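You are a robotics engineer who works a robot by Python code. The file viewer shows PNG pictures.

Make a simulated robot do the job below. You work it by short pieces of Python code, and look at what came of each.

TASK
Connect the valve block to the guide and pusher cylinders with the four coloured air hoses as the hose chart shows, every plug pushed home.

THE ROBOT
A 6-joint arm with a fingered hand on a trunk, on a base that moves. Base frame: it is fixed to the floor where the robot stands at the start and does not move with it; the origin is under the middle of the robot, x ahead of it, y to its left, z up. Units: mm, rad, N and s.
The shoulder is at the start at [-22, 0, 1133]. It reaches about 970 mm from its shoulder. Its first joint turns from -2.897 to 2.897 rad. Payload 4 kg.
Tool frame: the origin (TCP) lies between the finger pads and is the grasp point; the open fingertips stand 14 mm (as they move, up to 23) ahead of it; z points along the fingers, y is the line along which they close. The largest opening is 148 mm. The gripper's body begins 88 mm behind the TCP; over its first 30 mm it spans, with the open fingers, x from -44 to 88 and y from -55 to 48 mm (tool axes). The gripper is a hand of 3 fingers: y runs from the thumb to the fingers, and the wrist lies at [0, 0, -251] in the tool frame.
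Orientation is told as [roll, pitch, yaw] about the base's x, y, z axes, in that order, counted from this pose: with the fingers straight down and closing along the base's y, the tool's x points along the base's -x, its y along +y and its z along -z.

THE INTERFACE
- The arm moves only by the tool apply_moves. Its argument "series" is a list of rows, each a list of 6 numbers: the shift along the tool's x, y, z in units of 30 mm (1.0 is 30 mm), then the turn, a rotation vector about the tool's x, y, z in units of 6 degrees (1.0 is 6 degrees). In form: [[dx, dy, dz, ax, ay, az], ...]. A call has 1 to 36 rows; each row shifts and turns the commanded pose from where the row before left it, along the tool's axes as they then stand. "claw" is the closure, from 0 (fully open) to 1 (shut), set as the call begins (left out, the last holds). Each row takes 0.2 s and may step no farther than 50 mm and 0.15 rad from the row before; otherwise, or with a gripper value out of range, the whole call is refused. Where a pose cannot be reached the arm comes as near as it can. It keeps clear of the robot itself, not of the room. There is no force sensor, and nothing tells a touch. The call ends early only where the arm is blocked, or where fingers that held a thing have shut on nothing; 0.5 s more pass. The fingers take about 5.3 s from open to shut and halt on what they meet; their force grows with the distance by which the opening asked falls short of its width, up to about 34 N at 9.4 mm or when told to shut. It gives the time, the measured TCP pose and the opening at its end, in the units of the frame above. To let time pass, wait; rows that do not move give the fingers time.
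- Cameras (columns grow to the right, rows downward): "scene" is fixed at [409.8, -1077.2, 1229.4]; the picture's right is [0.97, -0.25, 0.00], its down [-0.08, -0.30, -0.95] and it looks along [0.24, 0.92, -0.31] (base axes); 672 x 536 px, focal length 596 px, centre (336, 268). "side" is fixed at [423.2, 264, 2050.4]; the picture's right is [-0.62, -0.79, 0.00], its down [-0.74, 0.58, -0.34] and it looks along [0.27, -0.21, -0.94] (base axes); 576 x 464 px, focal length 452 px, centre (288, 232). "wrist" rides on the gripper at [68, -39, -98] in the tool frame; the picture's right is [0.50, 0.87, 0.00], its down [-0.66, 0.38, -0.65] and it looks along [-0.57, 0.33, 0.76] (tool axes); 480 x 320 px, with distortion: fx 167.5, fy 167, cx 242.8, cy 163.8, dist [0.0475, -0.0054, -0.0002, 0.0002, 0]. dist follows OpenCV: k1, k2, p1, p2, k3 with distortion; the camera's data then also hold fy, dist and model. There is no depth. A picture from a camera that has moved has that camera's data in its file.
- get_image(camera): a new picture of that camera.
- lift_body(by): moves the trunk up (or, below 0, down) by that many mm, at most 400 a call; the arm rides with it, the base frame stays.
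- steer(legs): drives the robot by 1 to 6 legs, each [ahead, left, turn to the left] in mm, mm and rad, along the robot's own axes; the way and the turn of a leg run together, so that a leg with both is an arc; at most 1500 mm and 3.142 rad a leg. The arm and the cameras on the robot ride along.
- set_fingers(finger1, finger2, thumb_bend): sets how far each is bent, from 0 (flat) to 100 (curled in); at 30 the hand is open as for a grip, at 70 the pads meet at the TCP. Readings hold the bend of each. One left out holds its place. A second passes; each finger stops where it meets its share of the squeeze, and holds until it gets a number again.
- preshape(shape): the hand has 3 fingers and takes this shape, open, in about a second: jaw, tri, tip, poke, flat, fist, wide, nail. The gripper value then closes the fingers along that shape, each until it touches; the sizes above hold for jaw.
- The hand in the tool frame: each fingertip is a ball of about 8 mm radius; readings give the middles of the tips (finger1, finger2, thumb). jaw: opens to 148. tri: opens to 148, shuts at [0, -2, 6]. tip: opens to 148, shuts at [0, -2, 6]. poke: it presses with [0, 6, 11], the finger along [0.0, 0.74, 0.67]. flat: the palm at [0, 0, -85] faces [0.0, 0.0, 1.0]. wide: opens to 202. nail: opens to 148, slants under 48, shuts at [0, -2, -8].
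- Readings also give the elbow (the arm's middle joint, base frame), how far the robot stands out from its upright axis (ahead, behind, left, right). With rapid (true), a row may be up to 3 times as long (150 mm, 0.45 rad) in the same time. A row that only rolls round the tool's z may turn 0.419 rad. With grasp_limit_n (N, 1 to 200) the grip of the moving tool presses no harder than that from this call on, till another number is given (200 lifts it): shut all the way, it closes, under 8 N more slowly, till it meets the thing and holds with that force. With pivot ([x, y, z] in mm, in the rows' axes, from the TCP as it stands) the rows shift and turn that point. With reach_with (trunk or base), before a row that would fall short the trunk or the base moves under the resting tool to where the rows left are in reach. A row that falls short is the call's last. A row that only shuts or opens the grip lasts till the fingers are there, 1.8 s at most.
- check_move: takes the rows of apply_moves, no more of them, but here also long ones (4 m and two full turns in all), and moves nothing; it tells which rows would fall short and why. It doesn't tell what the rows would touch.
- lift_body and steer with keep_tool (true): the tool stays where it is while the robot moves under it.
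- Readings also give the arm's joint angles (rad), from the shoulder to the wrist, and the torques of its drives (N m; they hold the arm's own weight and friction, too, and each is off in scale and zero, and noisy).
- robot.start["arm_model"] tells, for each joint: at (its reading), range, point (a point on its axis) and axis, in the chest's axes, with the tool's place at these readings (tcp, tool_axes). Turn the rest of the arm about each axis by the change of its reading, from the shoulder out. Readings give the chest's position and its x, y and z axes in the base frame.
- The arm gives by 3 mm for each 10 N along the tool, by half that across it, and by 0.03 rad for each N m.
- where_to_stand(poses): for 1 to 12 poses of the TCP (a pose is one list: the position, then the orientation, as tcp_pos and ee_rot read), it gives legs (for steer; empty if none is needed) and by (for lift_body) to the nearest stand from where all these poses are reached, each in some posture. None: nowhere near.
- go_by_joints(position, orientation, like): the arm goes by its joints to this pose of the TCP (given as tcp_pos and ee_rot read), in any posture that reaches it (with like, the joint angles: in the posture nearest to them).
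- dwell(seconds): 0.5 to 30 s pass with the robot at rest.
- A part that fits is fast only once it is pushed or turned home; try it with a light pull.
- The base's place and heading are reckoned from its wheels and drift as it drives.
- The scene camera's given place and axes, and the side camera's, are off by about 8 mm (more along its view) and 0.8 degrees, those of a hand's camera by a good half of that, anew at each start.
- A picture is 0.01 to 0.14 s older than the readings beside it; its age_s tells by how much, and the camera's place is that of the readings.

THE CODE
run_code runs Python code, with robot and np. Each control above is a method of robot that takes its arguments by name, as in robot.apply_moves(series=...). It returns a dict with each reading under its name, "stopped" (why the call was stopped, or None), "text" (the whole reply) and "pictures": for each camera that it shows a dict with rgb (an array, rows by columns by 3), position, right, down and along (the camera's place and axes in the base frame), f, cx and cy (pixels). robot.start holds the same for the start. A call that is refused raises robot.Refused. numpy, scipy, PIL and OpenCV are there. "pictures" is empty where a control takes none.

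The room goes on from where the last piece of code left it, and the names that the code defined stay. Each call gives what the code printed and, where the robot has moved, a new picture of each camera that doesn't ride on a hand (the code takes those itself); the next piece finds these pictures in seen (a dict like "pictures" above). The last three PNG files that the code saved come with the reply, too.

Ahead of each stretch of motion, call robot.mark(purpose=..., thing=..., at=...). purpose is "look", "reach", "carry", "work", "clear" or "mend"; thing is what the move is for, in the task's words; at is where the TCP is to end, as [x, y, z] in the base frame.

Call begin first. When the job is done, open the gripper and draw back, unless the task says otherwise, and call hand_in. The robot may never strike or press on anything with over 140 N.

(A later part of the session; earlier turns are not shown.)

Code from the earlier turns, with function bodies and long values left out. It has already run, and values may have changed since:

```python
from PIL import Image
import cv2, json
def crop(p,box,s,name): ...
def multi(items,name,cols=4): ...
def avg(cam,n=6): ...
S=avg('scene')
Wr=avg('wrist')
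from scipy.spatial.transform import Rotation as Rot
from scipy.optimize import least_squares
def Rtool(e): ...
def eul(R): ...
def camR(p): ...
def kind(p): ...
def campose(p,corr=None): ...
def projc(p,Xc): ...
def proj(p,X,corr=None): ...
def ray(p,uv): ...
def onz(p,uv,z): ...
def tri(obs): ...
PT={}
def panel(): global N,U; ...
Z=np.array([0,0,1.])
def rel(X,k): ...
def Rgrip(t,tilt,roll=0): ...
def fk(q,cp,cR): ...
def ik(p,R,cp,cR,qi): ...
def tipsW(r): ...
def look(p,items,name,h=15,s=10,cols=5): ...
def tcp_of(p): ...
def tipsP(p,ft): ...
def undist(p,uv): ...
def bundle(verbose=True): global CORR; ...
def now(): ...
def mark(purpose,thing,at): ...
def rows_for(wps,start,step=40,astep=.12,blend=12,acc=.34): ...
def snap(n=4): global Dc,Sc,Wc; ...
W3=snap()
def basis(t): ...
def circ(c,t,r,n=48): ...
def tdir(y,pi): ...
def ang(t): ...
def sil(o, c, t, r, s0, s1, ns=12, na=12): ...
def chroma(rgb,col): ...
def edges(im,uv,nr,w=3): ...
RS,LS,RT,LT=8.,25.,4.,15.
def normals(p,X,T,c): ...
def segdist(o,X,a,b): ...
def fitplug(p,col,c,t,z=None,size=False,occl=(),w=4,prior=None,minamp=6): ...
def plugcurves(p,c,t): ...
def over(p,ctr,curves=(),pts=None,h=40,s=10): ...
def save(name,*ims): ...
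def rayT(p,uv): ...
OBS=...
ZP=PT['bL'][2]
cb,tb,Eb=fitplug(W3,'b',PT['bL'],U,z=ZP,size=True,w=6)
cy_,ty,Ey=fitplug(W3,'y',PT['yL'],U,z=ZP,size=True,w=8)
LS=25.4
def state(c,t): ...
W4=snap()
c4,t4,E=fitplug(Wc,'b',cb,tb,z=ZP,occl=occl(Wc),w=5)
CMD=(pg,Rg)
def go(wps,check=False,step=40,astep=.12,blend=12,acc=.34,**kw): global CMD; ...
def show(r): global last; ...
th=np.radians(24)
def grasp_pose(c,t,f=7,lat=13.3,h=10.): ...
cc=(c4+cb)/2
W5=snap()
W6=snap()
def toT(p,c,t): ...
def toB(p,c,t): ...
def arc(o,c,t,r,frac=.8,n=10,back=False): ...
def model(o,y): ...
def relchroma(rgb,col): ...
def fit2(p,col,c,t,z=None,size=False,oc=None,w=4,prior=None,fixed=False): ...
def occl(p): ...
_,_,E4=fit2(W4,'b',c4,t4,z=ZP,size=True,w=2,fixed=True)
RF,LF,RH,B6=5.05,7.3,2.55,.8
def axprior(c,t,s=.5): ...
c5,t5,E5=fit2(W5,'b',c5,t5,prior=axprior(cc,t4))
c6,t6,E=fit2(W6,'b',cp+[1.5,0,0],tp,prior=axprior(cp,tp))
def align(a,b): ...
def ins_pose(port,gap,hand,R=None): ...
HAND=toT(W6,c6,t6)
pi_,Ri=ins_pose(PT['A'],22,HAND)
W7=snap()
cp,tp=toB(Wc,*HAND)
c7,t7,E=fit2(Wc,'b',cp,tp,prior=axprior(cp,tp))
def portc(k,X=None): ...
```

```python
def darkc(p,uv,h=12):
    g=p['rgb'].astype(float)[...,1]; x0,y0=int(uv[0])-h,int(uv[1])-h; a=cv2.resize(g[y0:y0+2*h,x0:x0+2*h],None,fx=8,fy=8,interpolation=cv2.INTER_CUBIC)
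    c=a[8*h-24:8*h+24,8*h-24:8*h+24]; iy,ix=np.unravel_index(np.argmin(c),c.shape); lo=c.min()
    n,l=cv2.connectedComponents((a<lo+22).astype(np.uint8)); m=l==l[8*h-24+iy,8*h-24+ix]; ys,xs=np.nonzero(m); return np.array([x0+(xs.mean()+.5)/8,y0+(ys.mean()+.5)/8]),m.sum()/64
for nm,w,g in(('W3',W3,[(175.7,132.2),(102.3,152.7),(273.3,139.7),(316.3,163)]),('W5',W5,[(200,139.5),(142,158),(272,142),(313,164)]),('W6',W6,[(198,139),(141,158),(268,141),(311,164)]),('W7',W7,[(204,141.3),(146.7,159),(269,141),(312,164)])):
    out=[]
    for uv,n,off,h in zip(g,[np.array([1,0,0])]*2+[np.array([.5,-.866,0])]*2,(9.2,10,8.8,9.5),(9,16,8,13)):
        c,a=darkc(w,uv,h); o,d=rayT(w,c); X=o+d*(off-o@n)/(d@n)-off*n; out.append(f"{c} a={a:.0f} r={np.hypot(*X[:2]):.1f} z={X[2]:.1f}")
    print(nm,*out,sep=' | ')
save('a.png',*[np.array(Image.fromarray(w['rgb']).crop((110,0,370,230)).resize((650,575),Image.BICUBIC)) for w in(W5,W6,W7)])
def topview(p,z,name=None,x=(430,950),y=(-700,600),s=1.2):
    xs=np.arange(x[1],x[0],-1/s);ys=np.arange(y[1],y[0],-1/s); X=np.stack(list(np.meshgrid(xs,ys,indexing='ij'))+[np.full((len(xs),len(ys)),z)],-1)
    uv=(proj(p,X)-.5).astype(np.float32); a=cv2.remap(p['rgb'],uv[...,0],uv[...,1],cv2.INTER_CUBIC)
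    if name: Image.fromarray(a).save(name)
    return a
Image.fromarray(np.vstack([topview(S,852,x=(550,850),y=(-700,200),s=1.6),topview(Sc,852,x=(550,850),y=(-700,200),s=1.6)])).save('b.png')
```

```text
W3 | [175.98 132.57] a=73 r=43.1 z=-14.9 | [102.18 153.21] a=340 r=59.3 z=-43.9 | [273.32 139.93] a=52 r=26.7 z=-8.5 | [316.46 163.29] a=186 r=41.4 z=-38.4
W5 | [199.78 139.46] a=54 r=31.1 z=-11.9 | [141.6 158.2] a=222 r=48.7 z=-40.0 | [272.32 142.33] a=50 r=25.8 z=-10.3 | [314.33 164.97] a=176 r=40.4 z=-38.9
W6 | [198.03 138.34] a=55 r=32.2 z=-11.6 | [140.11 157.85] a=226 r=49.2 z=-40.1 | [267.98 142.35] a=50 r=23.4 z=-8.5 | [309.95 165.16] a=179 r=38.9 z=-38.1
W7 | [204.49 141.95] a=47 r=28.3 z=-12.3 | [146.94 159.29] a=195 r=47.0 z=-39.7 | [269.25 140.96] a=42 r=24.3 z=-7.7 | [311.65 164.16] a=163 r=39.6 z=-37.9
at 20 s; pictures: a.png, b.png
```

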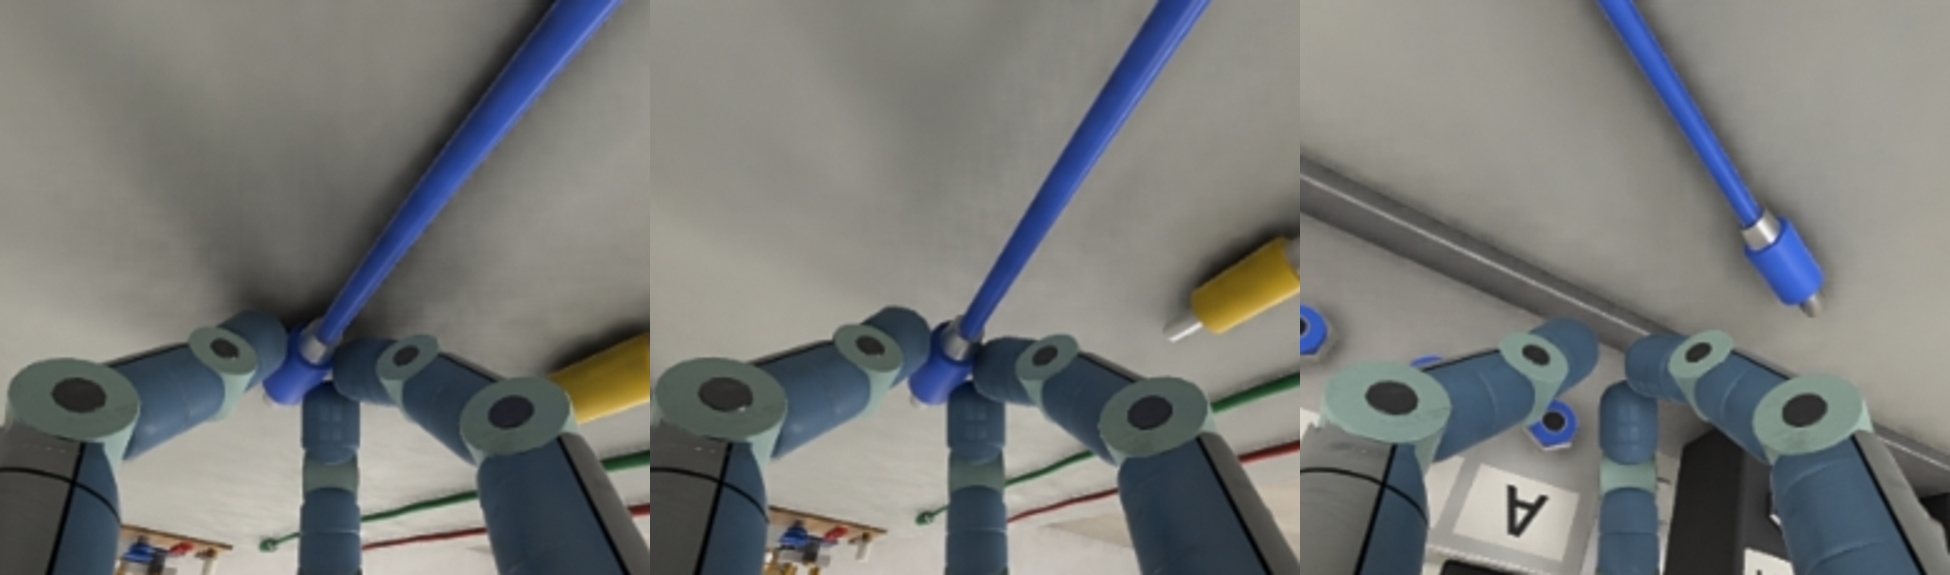

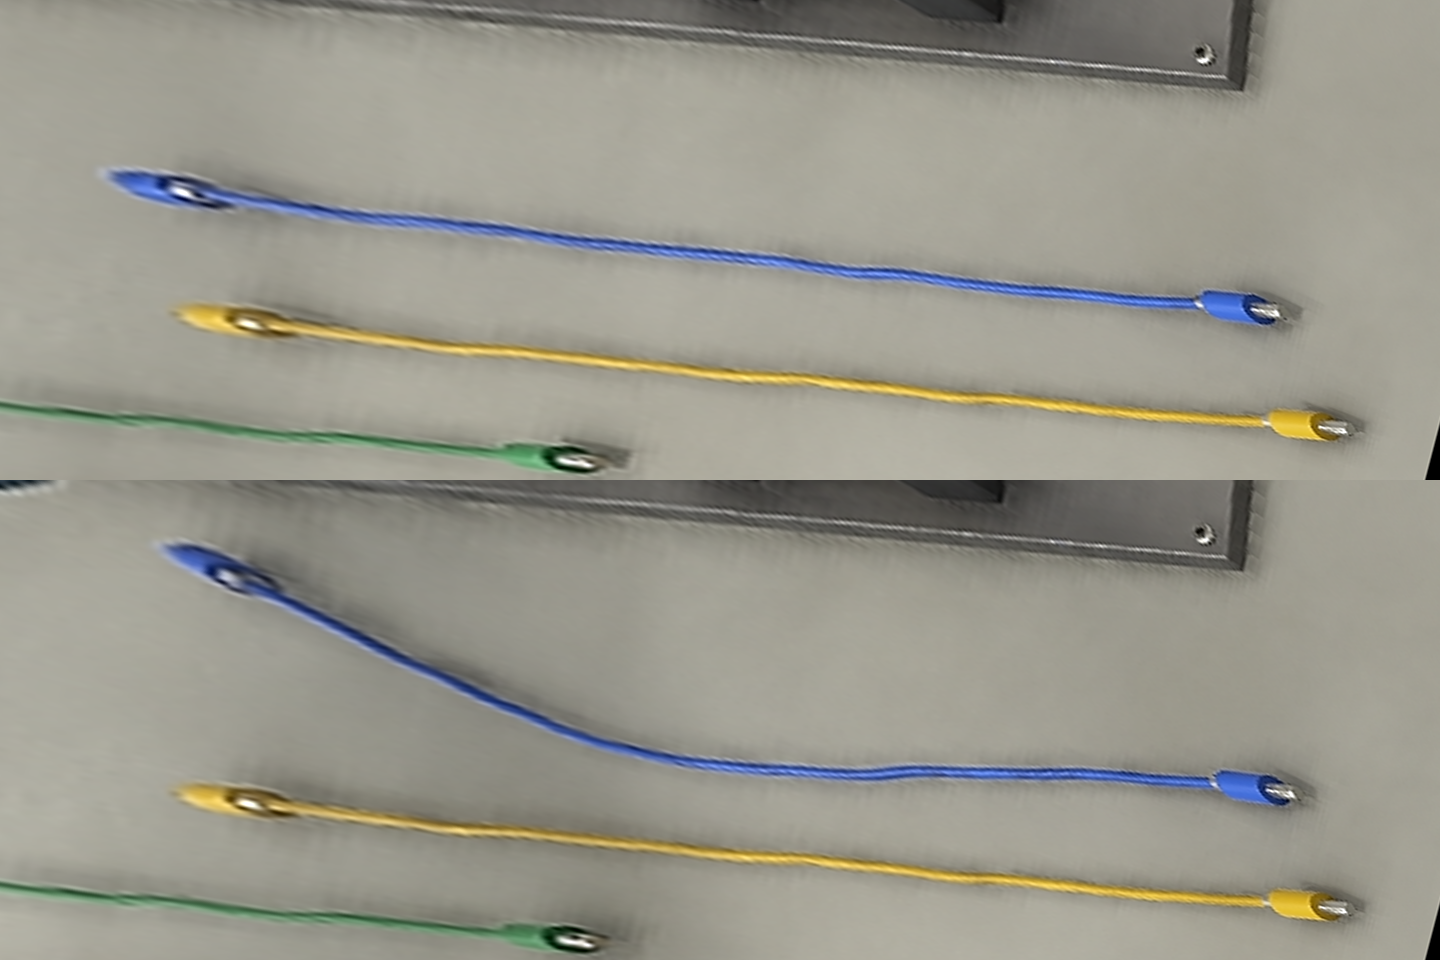

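```python
def fitport(p,X,w=4,oc=None,rr=None,verbose=True):
    # blue ring: inner edge (hole) and outer edge; solve place in the panel plane
    im=chroma(p['rgb'],'b'); o,_=campose(p); oc=occl_all(p) if oc is None else oc; x=np.r_[0,0,RI,RO]; n=32
    def mdl(y):
        c=X+y[0]*U+y[1]*Z; return np.r_[circ(c,N,y[2],n),circ(c,N,y[3],n)],c
    for it in range(5):
        Q,c=mdl(x); T=np.cross(N,Q-c); uv,nr=normals(p,Q,T,c); ww=w if it<2 else 1.5
        d1,a1=edges(-im,uv[:n],nr[:n],ww);d2,a2=edges(im,uv[n:],nr[n:],ww); d=np.r_[d1,d2];amp=np.r_[a1,a2]
        ok=amp>8; v=o-c; ok[n:]&=((Q[n:]-c)@v/np.linalg.norm(v)/RO)<.1
        for a,b,r in oc: ok&=segdist(o,Q,a,b)>r
        E=uv+nr*d[:,None]
        s=least_squares(lambda y:np.r_[np.sum((proj(p,mdl(y)[0])-E)*nr,1)[ok]/.3,(y[2:]-[RI,RO])/(1 if rr else .03),y[:2]/10],x,loss='soft_l1'); x=s.x
    if verbose: print('port shift (left,up)',x[:2],'radii',x[2:],'n',ok[:n].sum(),ok[n:].sum(),'rms',round(.3*np.sqrt(np.mean(s.fun[:max(ok.sum(),1)]**2)),2))
    return mdl(x)[1],E[ok]
def occl_all(p):
    t,R=tcp_of(p); out=[]
    for f,az in zip(p['ft'],(30,150,270)):
        e=np.array([np.cos(np.radians(az)),np.sin(np.radians(az)),0]); f=np.array(f); r=f@e
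        dip=e*(20+.55*r)+[0,0,-6.1-.25*r]; pip=e*(34+.69*r)+[0,0,-36.4-.19*r]; base=e*38+[0,0,-85]
        out+=[(t+R@f,t+R@dip,9.3),(t+R@dip,t+R@dip,12.5),(t+R@dip,t+R@pip,10),(t+R@pip,t+R@base,12)]
    return out
RI,RO=4.9,9.8
for k in 'ACD':
    X,E=fitport(W7,PT[k],w=6,rr=True); OBS.append((W7,k,tuple(proj(W7,X)),.4))
OBS+=[(W7,'GI',(1184/3,707/3),.4),(W7,'sFL',(1343/3,681/3),.6),(W7,'vBR',(129/3,168/3),.7),(S,'vBR',(445.8,299.3),.7),(Wr,'vBR',(126.8,169.6),.5)]
s=bundle(); print(rel(PT['vBR'],'D'))
for p,k,uv,_ in OBS:
    if p is W7 or p is W3: print(k,proj(p,PT[k])-uv,end='; ')
def Rg2(t,az,tilt,roll=0): return Rgrip(t,tilt,roll)@Rot.from_euler('z',np.radians(180-az)).as_matrix()
ims=[]
for az,tl in((198,12),(198,16),(192,16)):
    R=Rg2(np.array([1.,0,0]),az,np.radians(tl)); tT=R.T@[1,0,0]; up=R.T@Z
    a2=np.radians(az-150);a3=np.radians(270-az); rt=30/(np.cos(a3)*np.tan(a2)+np.sin(a3)); r2=rt*np.cos(a3)/np.cos(a2)
    pc=(np.array([-.866*r2,.5*r2,6])+[0,-rt,7])/2; cT=pc-2.4*up+2.5*tT; print(az,tT,r2,rt)
    c,t=toB(W6,cT,tT); ims.append(over(W6,c,plugcurves(W6,c,t)+[circ(c+t*45,t,10)],h=40,s=7))
save('a.png',*ims)
```

```text
port shift (left,up) [-2.03  1.17] radii [4.7  9.23] n 22 10 rms 0.1
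port shift (left,up) [-1.98  1.01] radii [5.01 9.2 ] n 32 18 rms 0.13
port shift (left,up) [-1.82  0.96] radii [5.02 9.06] n 32 18 rms 0.25
cost 55.504175920508516 276 {0: array([ 3.11, -0.34, -0.06])} yaw -5.471983450055359
scene [  3.61  -4.96 -25.19] [ 0.29 -0.14  0.13] sd [1.36 1.09 1.59] [0.06 0.07 0.07]
side [ 2.78 -5.08  6.85] [ 0.43 -0.19 -0.21] sd [2.84 3.18 1.76] [0.15 0.13 0.08]
wrist [ 1.88 -0.94  7.79] [ 0.1  -0.22  0.09] sd [0.22 0.37 0.42] [0.05 0.05 0.05]
A [857.64  -8.08 910.82] [0.45 0.4  0.48]
B [853.26 -53.98 910.84] [0.39 0.37 0.46]
C [848.88 -99.88 910.86] [0.36 0.41 0.46]
D [ 844.49 -145.77  910.87] [0.38 0.51 0.47]
GI [883.39 261.03 910.89] [0.64 0.88 0.49]
GO [868.99 112.88 910.69] [0.51 0.71 0.5 ]
PI [ 818.57 -415.59  910.83] [0.62 0.81 0.5 ]
PO [ 832.78 -266.09  910.83] [0.52 0.59 0.49]
bL [728.47  79.09 857.29] [0.4  0.54 0.54]
bR [ 653.53 -580.27  857.37] [0.89 1.2  0.58]
cB [899.28 -58.13 993.81] [1.05 1.32 1.11]
cC [ 894.79 -103.97  994.05] [1.04 1.32 1.07]
cD [ 890.63 -149.7   993.26] [1.03 0.84 0.72]
gL [626.05 504.16 857.27] [0.83 1.18 0.57]
gR [ 562.45 -154.74  857.36] [0.45 0.53 0.56]
rL [549.8  453.73 857.32] [0.98 1.2  0.58]
rR [ 505.7  -207.6   857.41] [0.52 0.6  0.56]
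sBR [ 902.67 -571.05  861.61] [1.07 0.88 0.67]
sFL [897.82 407.3  861.59] [0.95 1.31 0.68]
sFR [ 807.2  -561.83  861.58] [0.91 0.81 0.67]
vBR [ 851.58 -174.82  860.03] [0.85 0.93 0.87]
yL [647.31  39.16 857.27] [0.45 0.41 0.54]
yR [ 581.02 -621.47  857.38] [0.86 1.21 0.58]
[  9.82 -28.24 -50.84]
bL [-0.11  0.31]; yL [-0.21  0.96]; GO [-0.54 -0.8 ]; gL [0.07 0.29]; A [ 0.14 -0.13]; C [0.23 0.04]; D [0.01 0.01]; GI [ 0.31 -0.38]; sFL [ 0.16 -0.22]; vBR [-0.1   0.18]; 198 [-0.93 -0.3   0.21] 10.704662693192697 23.179364142258255
198 [-0.91 -0.3   0.28] 10.704662693192697 23.179364142258255
192 [-0.94 -0.2   0.28] 7.20227223967822 25.743291902175063
at 20 s; pictures: a.png
```

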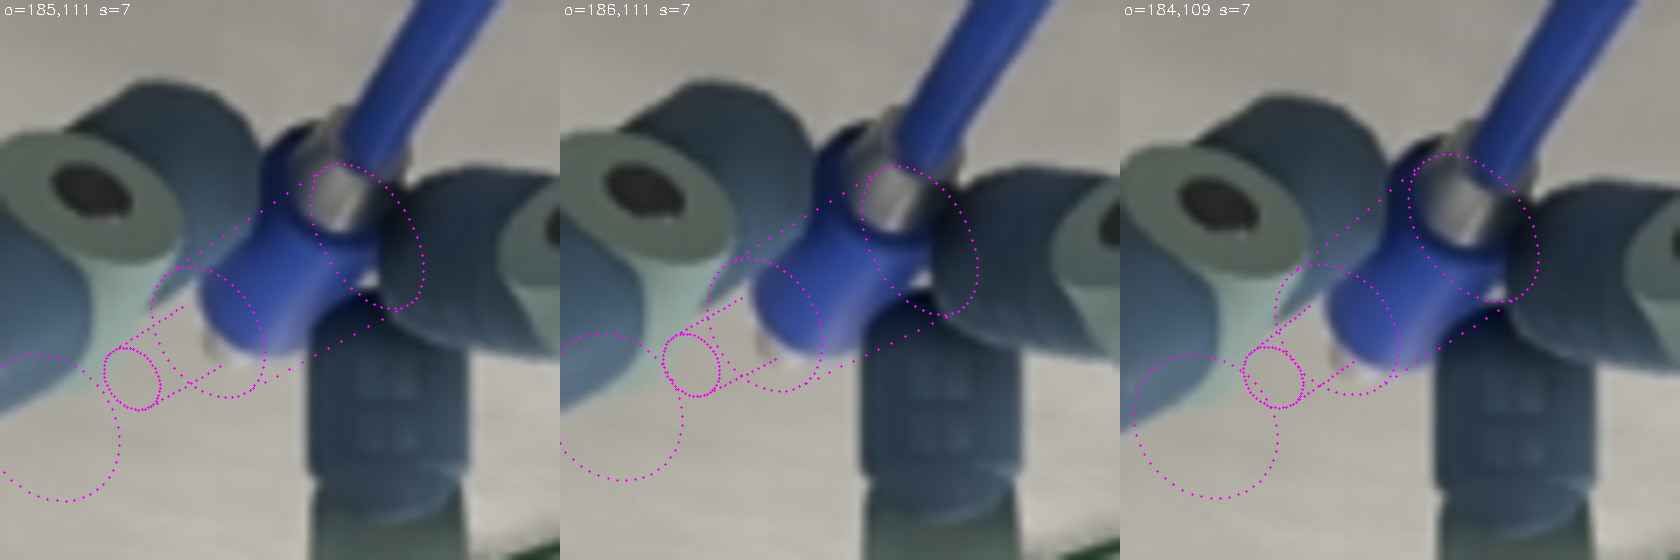

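```python
RI,RO=4.95,9.2; ZP=PT['bL'][2]
c0=onz(W7,(912/3,313/3),ZP); t0=onz(W7,(947/3,372/3),ZP)-c0; t0/=np.linalg.norm(t0)
cb,tb,E=fitplug(W7,'b',c0,t0,z=ZP,size=True,w=4)
AZ,TH=198,np.radians(12)
def grasp_pose(c,t,back=2.5,clr=1.2,h=1.8,F2=np.array([-9.3,5.35,6.5]),roll=0):
    t=t*[1,1,0]; t,a,_=basis(t); R=Rg2(t,AZ,TH,roll); return c-back*t+(16+clr)*a+h*Z-R@F2,R
pg,Rg=grasp_pose(cb,tb); print(pg)
mark('mend','blue hose plug',pg)
go([(CMD[0]+[-55,10,15],CMD[1])],step=30)
r=robot.preshape(shape='nail'); show(r)
go([(pg+35*Z,Rg)],claw=.72,astep=.085)
W8=snap(); crop(Wc,(0,0,480,320),3,'a.png'); save('b.png',over(Sc,cb+40*Z,h=40,s=12))
```

```text
plug b [790.53  47.96 857.29] [61.94 -0.  ] [ 7.93 25.28] n 40 rms px 0.11 sd [0.08 0.12 0.02] [0.4  0.06]
[777.26  42.7  863.95]
None 21.1 [746.0, 18.5, 938.2] [0.002, -0.416, -0.159] 8.2 [70.0, 70.0, 66.0] [[7.8, 3.5, 6.3], [-7.4, 5.3, 5.6], [-0.1, -18.8, 8.4]] q [-0.693, 0.353, 0.0, 1.337, -0.52, 1.035, -0.538] tau [-1.17, -18.85, -0.25, -8.09, -0.26, -0.15, -0.05] [157.8, -294.5, 935.7]
4 rows; err [ 1.55 -1.49  1.29] [-0.07 -0.05  0.18]
None 22.0 [746.2, 18.3, 938.2] [0.002, -0.416, -0.159] 138.8 [31.0, 31.0, 33.0] [[68.7, 39.3, 7.1], [-68.3, 39.8, 7.2], [0.3, -81.2, 6.0]] q [-0.693, 0.354, 0.0, 1.335, -0.518, 1.037, -0.539] tau [-1.55, -19.18, -0.15, -7.89, -0.34, -0.24, -0.01] [157.8, -294.6, 935.7]
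None 26.7 [777.9, 40.0, 899.6] [-0.061, -0.203, 1.403] 41.1 [63.0, 63.0, 52.0] [[25.5, 13.7, -8.9], [-24.7, 13.7, -9.1], [-0.2, -28.8, -7.6]] q [-0.517, 0.574, 0.0, 0.981, 0.009, 1.215, -2.471] tau [-1.48, -23.18, -0.14, -7.66, 0.1, -0.29, 0.06] [157.9, -294.5, 935.7]
21 rows; err [ 0.93 -2.51 -0.36] [0.03 0.   0.14]
at 27 s; pictures: scene, side, a.png, b.png
```

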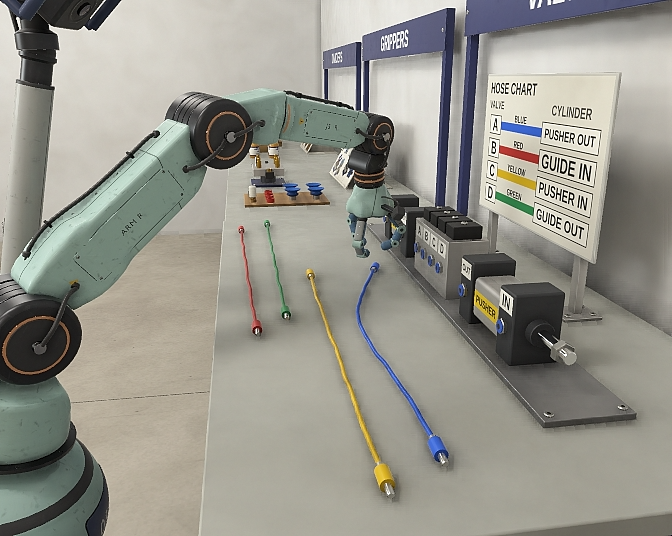

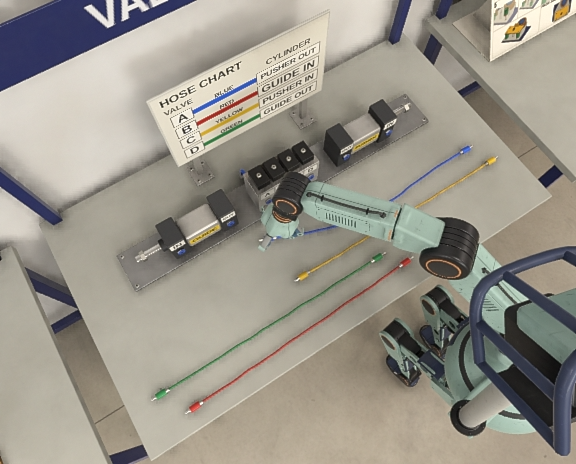

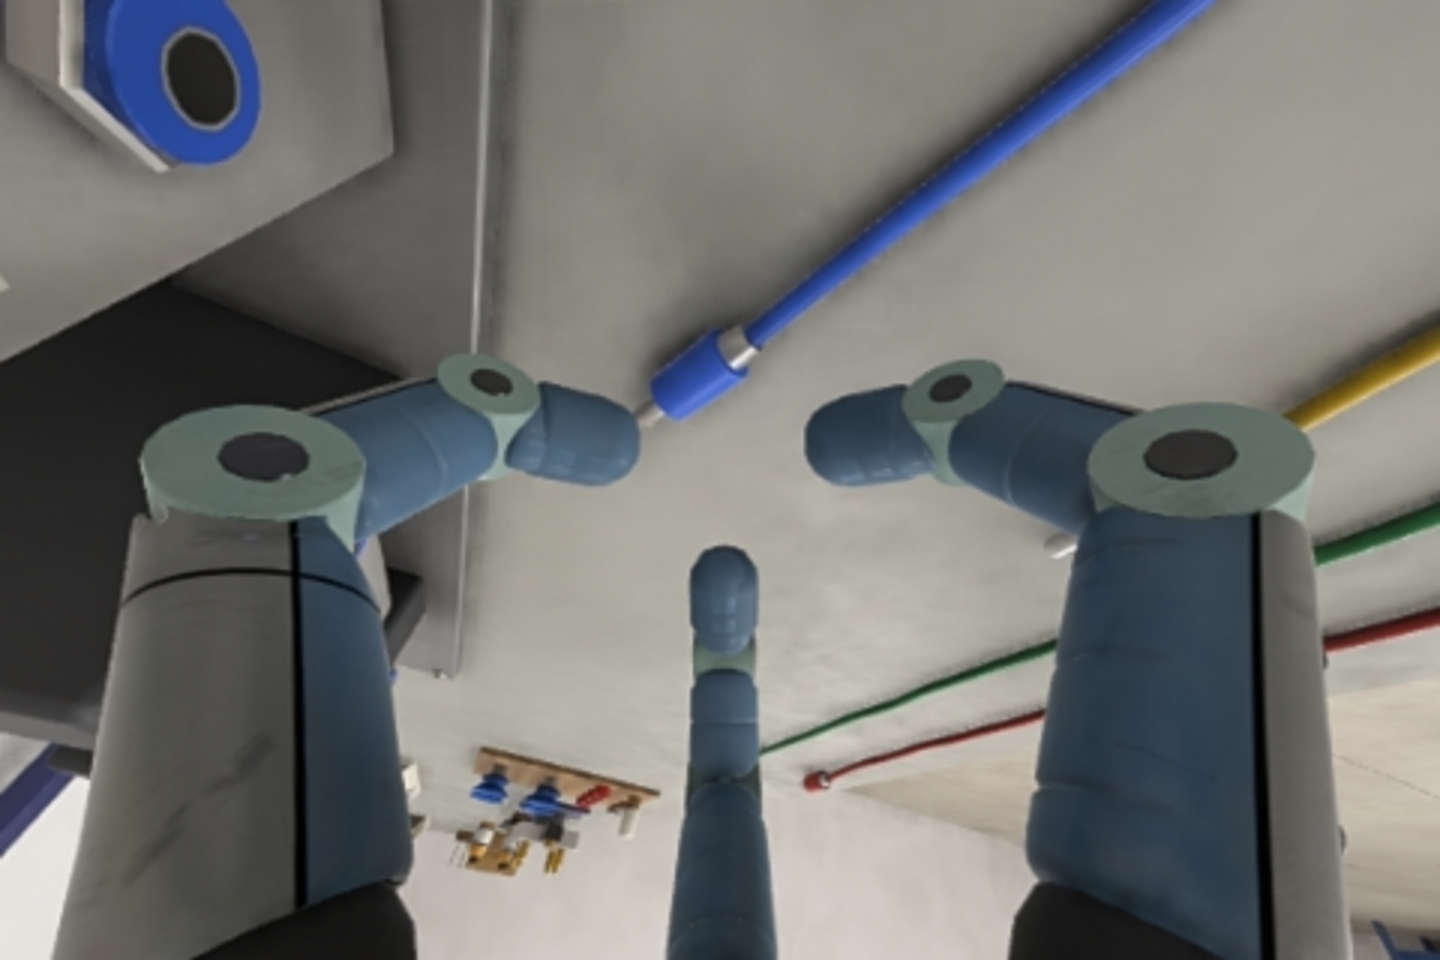

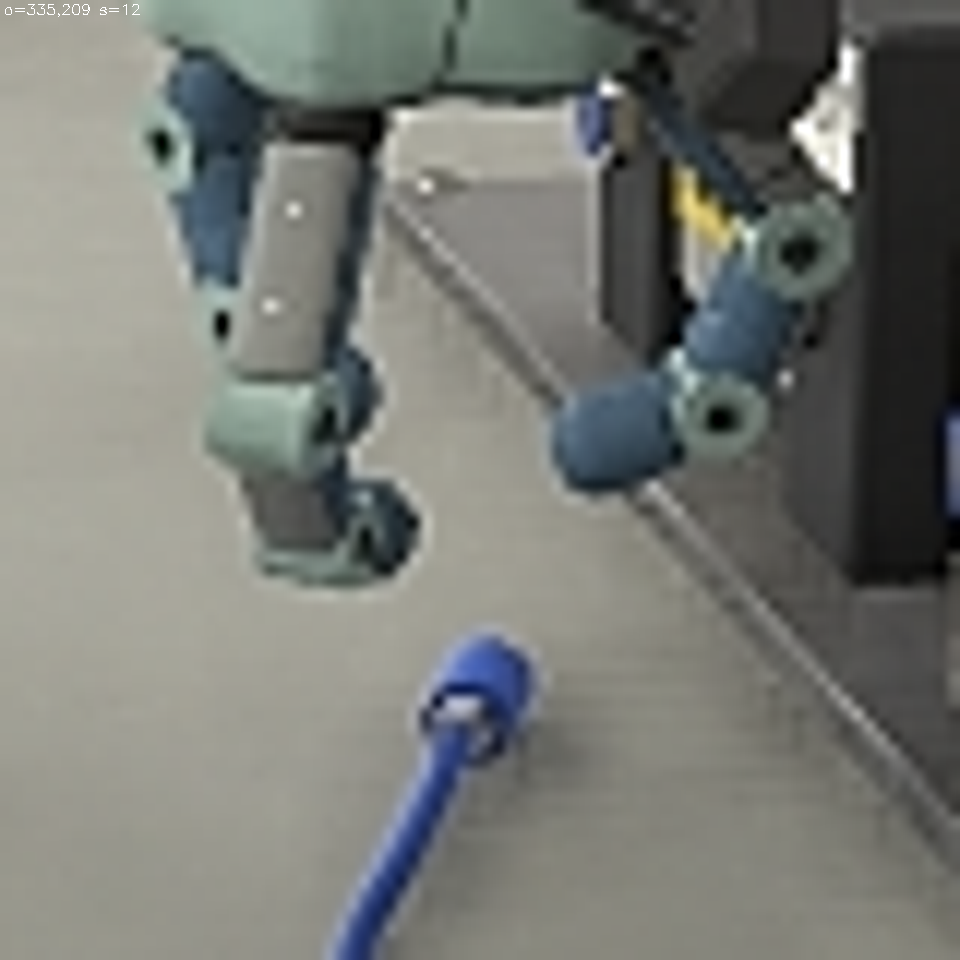

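```python
r=robot.set_fingers(finger2=68,thumb_bend=57.5); show(r)
W9=snap()
c9,t9,E=fitplug(Wc,'b',cb,tb,z=ZP,size=True,occl=occl(Wc),w=5); state(c9,t9)
print('cam rel B',rel(Wc['position'],'B'))
save('a.png',over(Wc,c9,plugcurves(Wc,c9,t9),E,h=80,s=6),over(Sc,cb+60*Z+30*N,h=40,s=12))
```

```text
None 27.9 [777.6, 39.8, 899.5] [-0.061, -0.201, 1.401] 29.2 [63.0, 72.0, 59.0] [[25.5, 13.7, -8.9], [-5.6, 2.8, 0.3], [0.0, -21.8, -2.8]] q [-0.517, 0.574, 0.0, 0.981, 0.009, 1.215, -2.471] tau [-1.5, -22.77, -0.19, -7.94, 0.07, -0.2, -0.01] [157.8, -294.6, 935.7]
plug b [790.21  47.65 857.29] [62.02 -0.  ] [ 7.96 25.01] n 40 rms px 0.1 sd [0.07 0.12 0.02] [0.44 0.06]
tips rel plug (fwd,left,up) [array([-42.34,  12.4 ,  43.97]), array([-8.2 , 11.64, 41.83]), array([ -6.63, -13.49,  45.33])]
cam rel B [-57.19  -2.39  72.26]
at 28 s; pictures: scene, side, a.png
```

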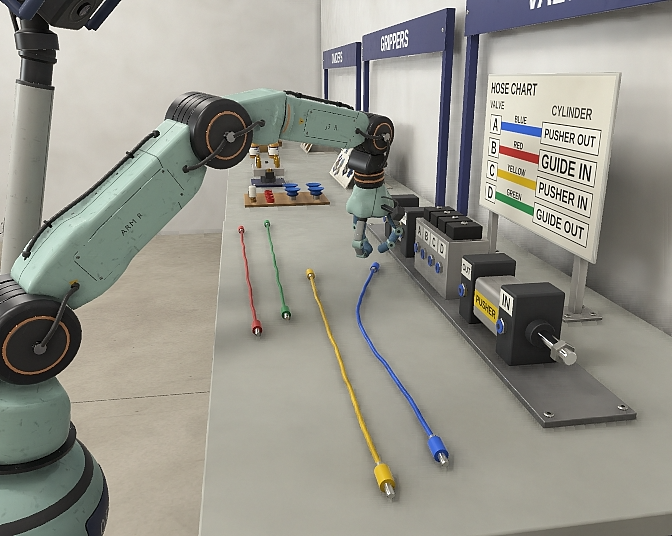

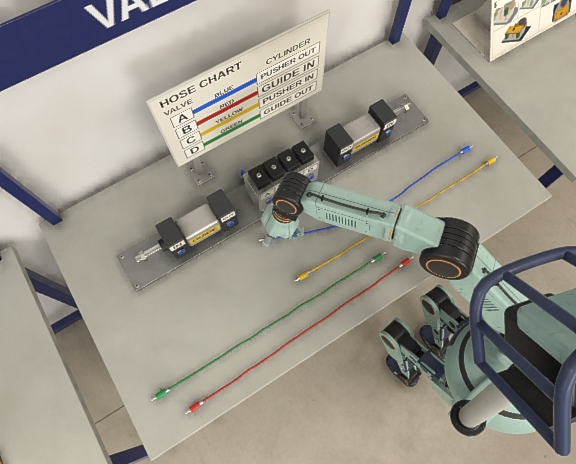

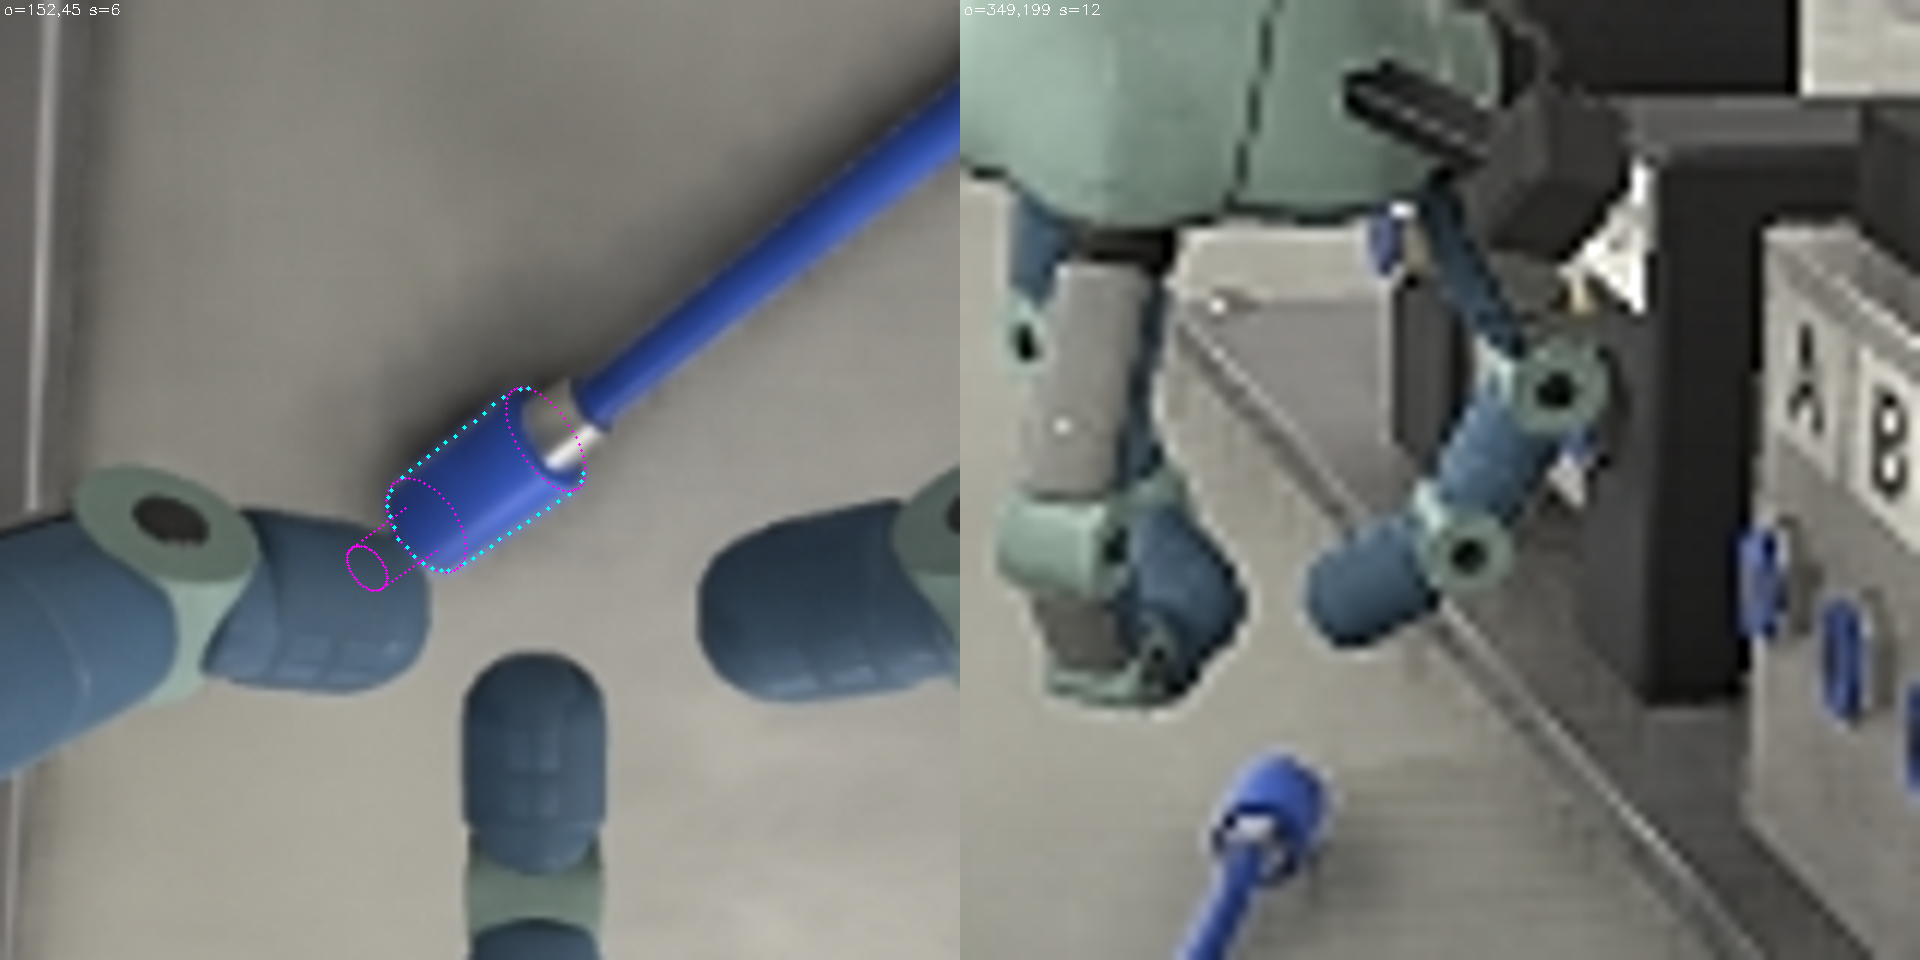

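```python
import time
time.sleep(1.5)
w=avg('wrist',2); print(np.abs(w['rgb'].astype(float)-W9['rgb']).max())
r=robot.dwell(seconds=.5); show(r); print(r['text'])
w2=snap()
save('a.png',over(W9,c9,h=80,s=4),over(w,c9,h=80,s=4),over(w2,c9,h=80,s=4))
```

```text
7.0
None 28.4 [777.6, 39.8, 899.5] [-0.061, -0.201, 1.401] 30.3 [63.0, 68.0, 58.0] [[25.5, 13.7, -8.9], [-10.0, 6.0, 6.2], [0.4, -22.9, -1.4]] q [-0.517, 0.574, 0.0, 0.981, 0.009, 1.215, -2.471] tau [-1.52, -22.86, -0.23, -7.85, 0.09, -0.27, 0.03] [157.8, -294.6, 935.7]
time_s: 28.4
tcp_pos: [777.6, 39.8, 899.5]
ee_rot: [-0.061, -0.201, 1.401]
grip_width: 30.3
shape: fingers
bend: [63.0, 68.0, 58.0]
fingertips: [[25.5, 13.7, -8.9], [-10.0, 6.0, 6.2], [0.4, -22.9, -1.4]]
joint angles: [-0.517, 0.574, 0.0, 0.981, 0.009, 1.215, -2.471]
joint torques: [-1.52, -22.86, -0.23, -7.85, 0.09, -0.27, 0.03]
elbow: [452.3, -174.9, 1170.0]
trunk travel left (down, up): [-82.0, 235.0]
robot x, y, heading: [215.6, -294.1, -0.002]
stands out: [630.0, 317.0, 381.0, 260.0]
chest position: [157.8, -294.6, 935.7]
chest axes: [[0.9746, 0.0002, -0.2237], [-0.0002, 1.0, 0.0], [0.2237, 0.0001, 0.9746]]
at 28 s; pictures: scene, side, a.png
```

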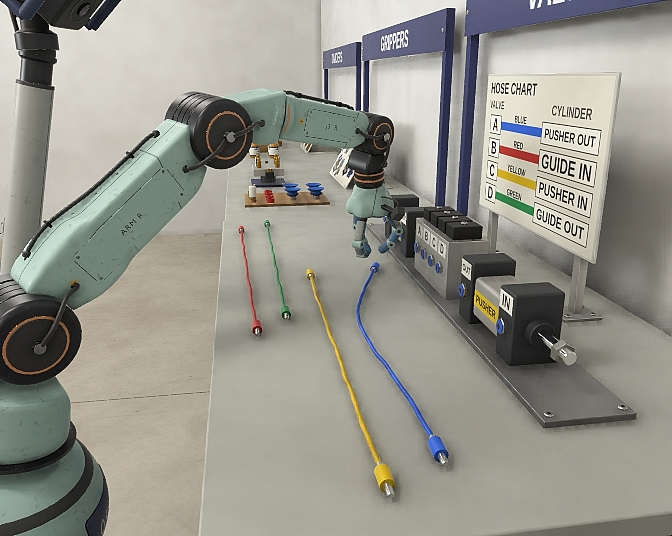

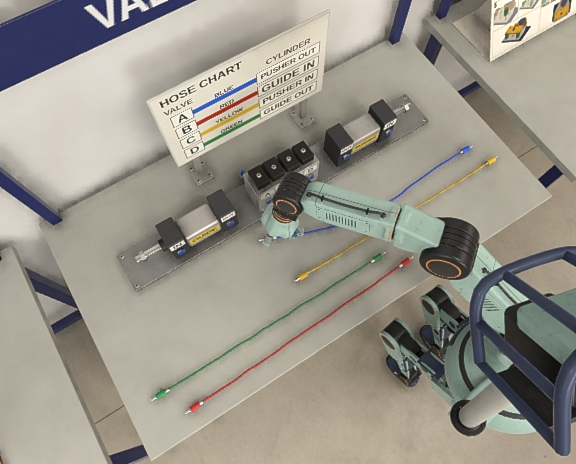

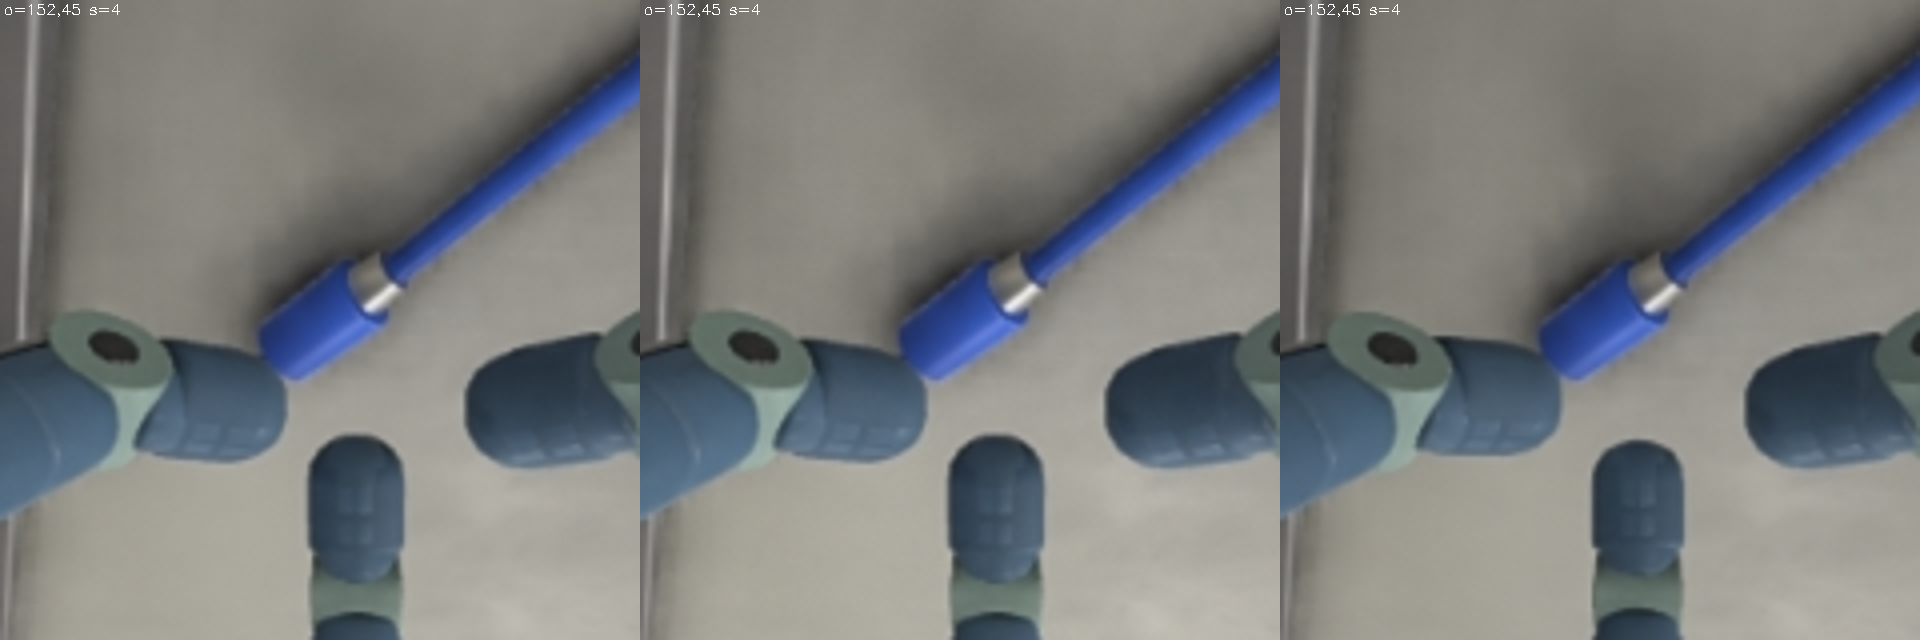

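```python
CMD=now()
pg,Rg=grasp_pose(c9,t9,F2=np.array([-9.3,5.4,6.2]))
go([(pg+16*Z,Rg)],step=5)
W10=snap()
c9,t9,E=fitplug(Wc,'b',c9,t9,z=ZP,size=True,occl=occl(Wc),w=4); state(c9,t9)
save('a.png',over(Wc,c9,plugcurves(Wc,c9,t9),E,h=60,s=7),over(Sc,cb+20*Z,h=28,s=15))
```

```text
None 30.1 [777.5, 43.5, 878.2] [-0.061, -0.201, 1.401] 39.4 [63.0, 68.0, 57.0] [[25.5, 13.7, -8.9], [-10.0, 6.0, 6.2], [0.4, -31.2, 5.9]] q [-0.518, 0.588, 0.0, 1.014, 0.009, 1.169, -2.47] tau [-1.37, -23.63, -0.16, -7.79, 0.15, -0.29, -0.02] [157.8, -294.5, 935.7]
6 rows; err [ 0.67  0.13 -0.53] [ 0.18  0.01 -0.08]
plug b [790.11  46.9  857.29] [62.03 -0.  ] [ 7.91 25.44] n 35 rms px 0.12 sd [0.08 0.13 0.02] [0.45 0.06]
tips rel plug (fwd,left,up) [array([-39.38,  14.13,  24.56]), array([-0.86, 17.73, 17.41]), array([  0.58, -20.87,  17.98])]
at 30 s; pictures: scene, side, a.png
```

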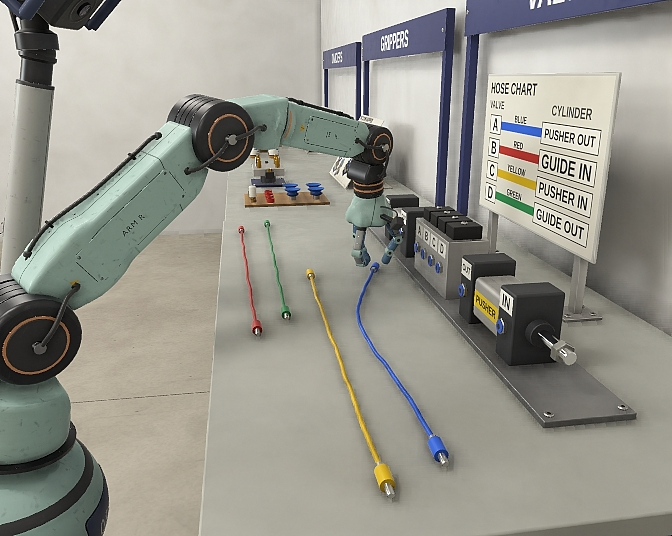

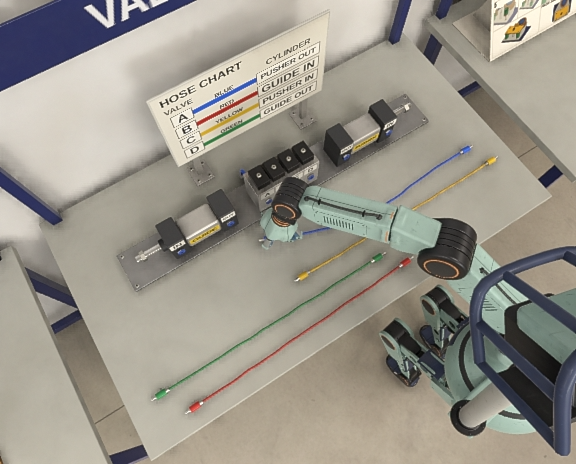

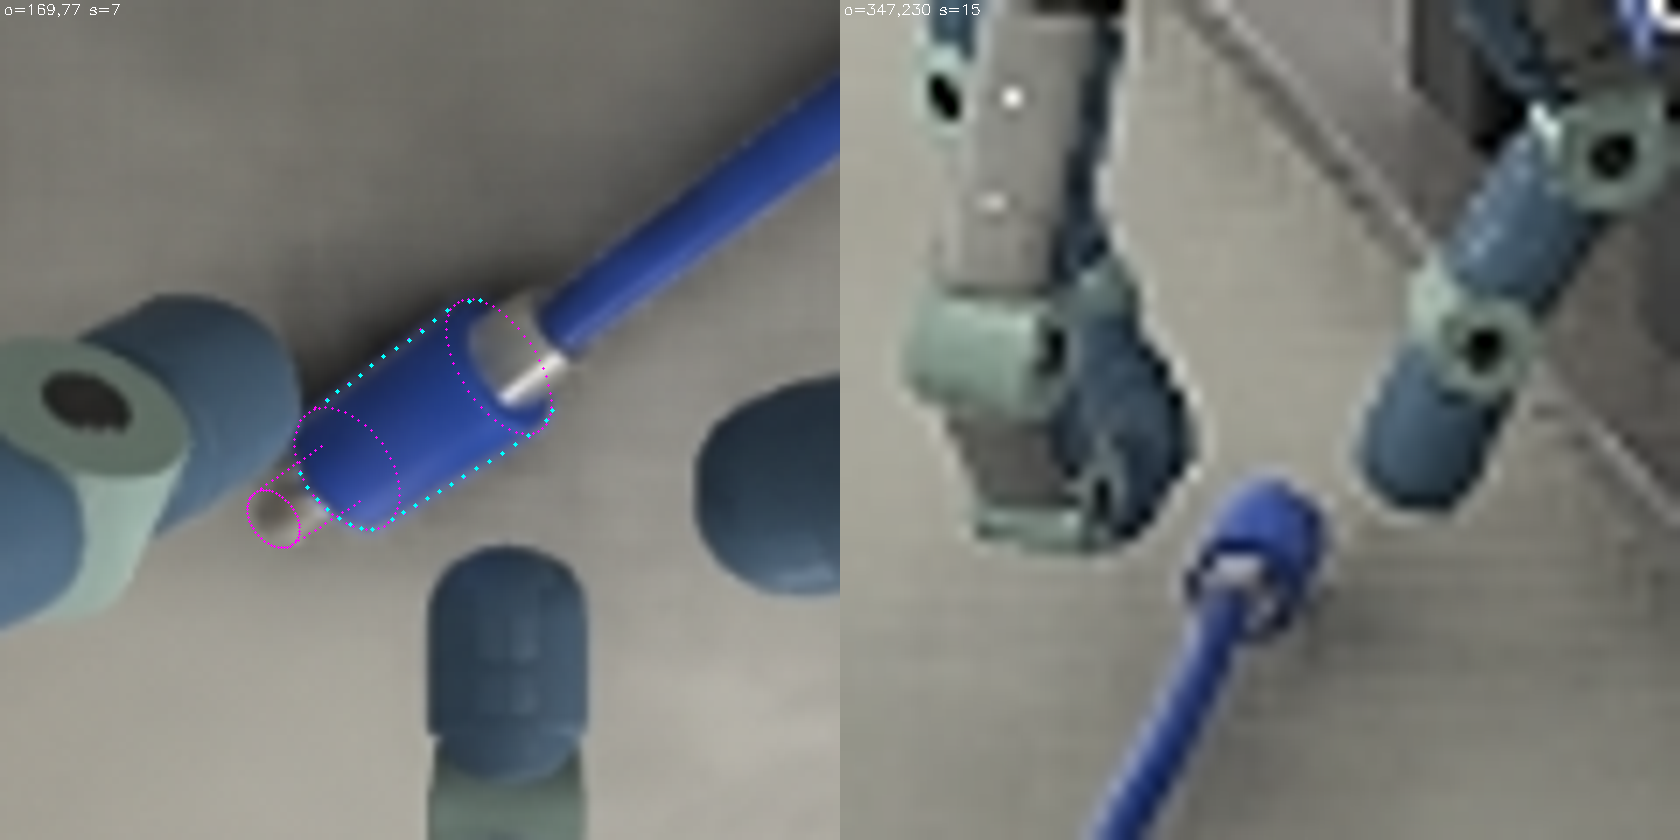

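```python
CMD=now(); t_,a_,_=basis(t9)
pg=CMD[0]-15.6*Z-1.3*t_-1.0*a_
mark('mend','blue hose plug',pg)
go([(pg,CMD[1])],step=8,grasp_limit_n=15)
W11=snap(); c11,t11,E=fitplug(Wc,'b',c9,t9,z=ZP,occl=occl(Wc),w=4); state(c11,t11)
r=robot.set_fingers(thumb_bend=70); show(r)
W12=snap(); c12,t12,E2=fitplug(Wc,'b',c11+a_,t11,occl=occl(Wc),w=4,prior=axprior(c11,t11)); state(c12,t12)
save('a.png',over(W11,c11,plugcurves(W11,c11,t11),E,h=40,s=10),over(Wc,c11,plugcurves(Wc,c12,t12),E2,h=40,s=10)); save('b.png',over(Sc,cb,h=22,s=20))
```

```text
None 31.1 [777.1, 41.1, 863.5] [-0.061, -0.203, 1.401] 39.4 [63.0, 68.0, 57.0] [[25.5, 13.7, -8.9], [-10.0, 6.0, 6.2], [0.4, -31.2, 5.9]] q [-0.513, 0.593, 0.0, 1.047, 0.01, 1.129, -2.475] tau [-1.72, -23.36, -0.2, -7.51, 0.02, -0.29, 0.03] [157.7, -294.6, 935.7]
4 rows; err [-1.18  0.7   0.18] [-0.22  0.08 -0.01]
plug b [788.79  46.84 857.29] [62.3  -0.01] [ 8.  25.4] n 40 rms px 0.17 sd [0.06 0.12 0.02] [0.41 0.06]
tips rel plug (fwd,left,up) [array([-39.87,  13.54,   9.25]), array([-1.36, 16.95,  1.96]), array([ -0.1 , -21.65,   2.54])]
None 32.2 [778.1, 40.8, 868.5] [-0.071, -0.202, 1.399] 31.2 [63.0, 68.0, 68.0] [[25.5, 13.7, -8.9], [-10.1, 6.4, 6.4], [-0.3, -20.4, 9.6]] q [-0.515, 0.588, 0.0, 1.049, 0.005, 1.126, -2.473] tau [-2.23, -18.56, -0.17, -4.37, 0.35, 0.51, 0.05] [157.6, -294.8, 935.7]
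plug b [787.67  48.55 856.97] [61.39 -1.77] [ 8.  25.4] n 21 rms px 0.38 sd [0.12 0.8  0.79] [1.34 2.2 ]
tips rel plug (fwd,left,up) [array([-40.51,   8.8 ,  11.68]), array([-1.79, 13.12,  5.64]), array([ -1.8 , -15.41,   2.43])]
at 32 s; pictures: scene, side, a.png, b.png
```

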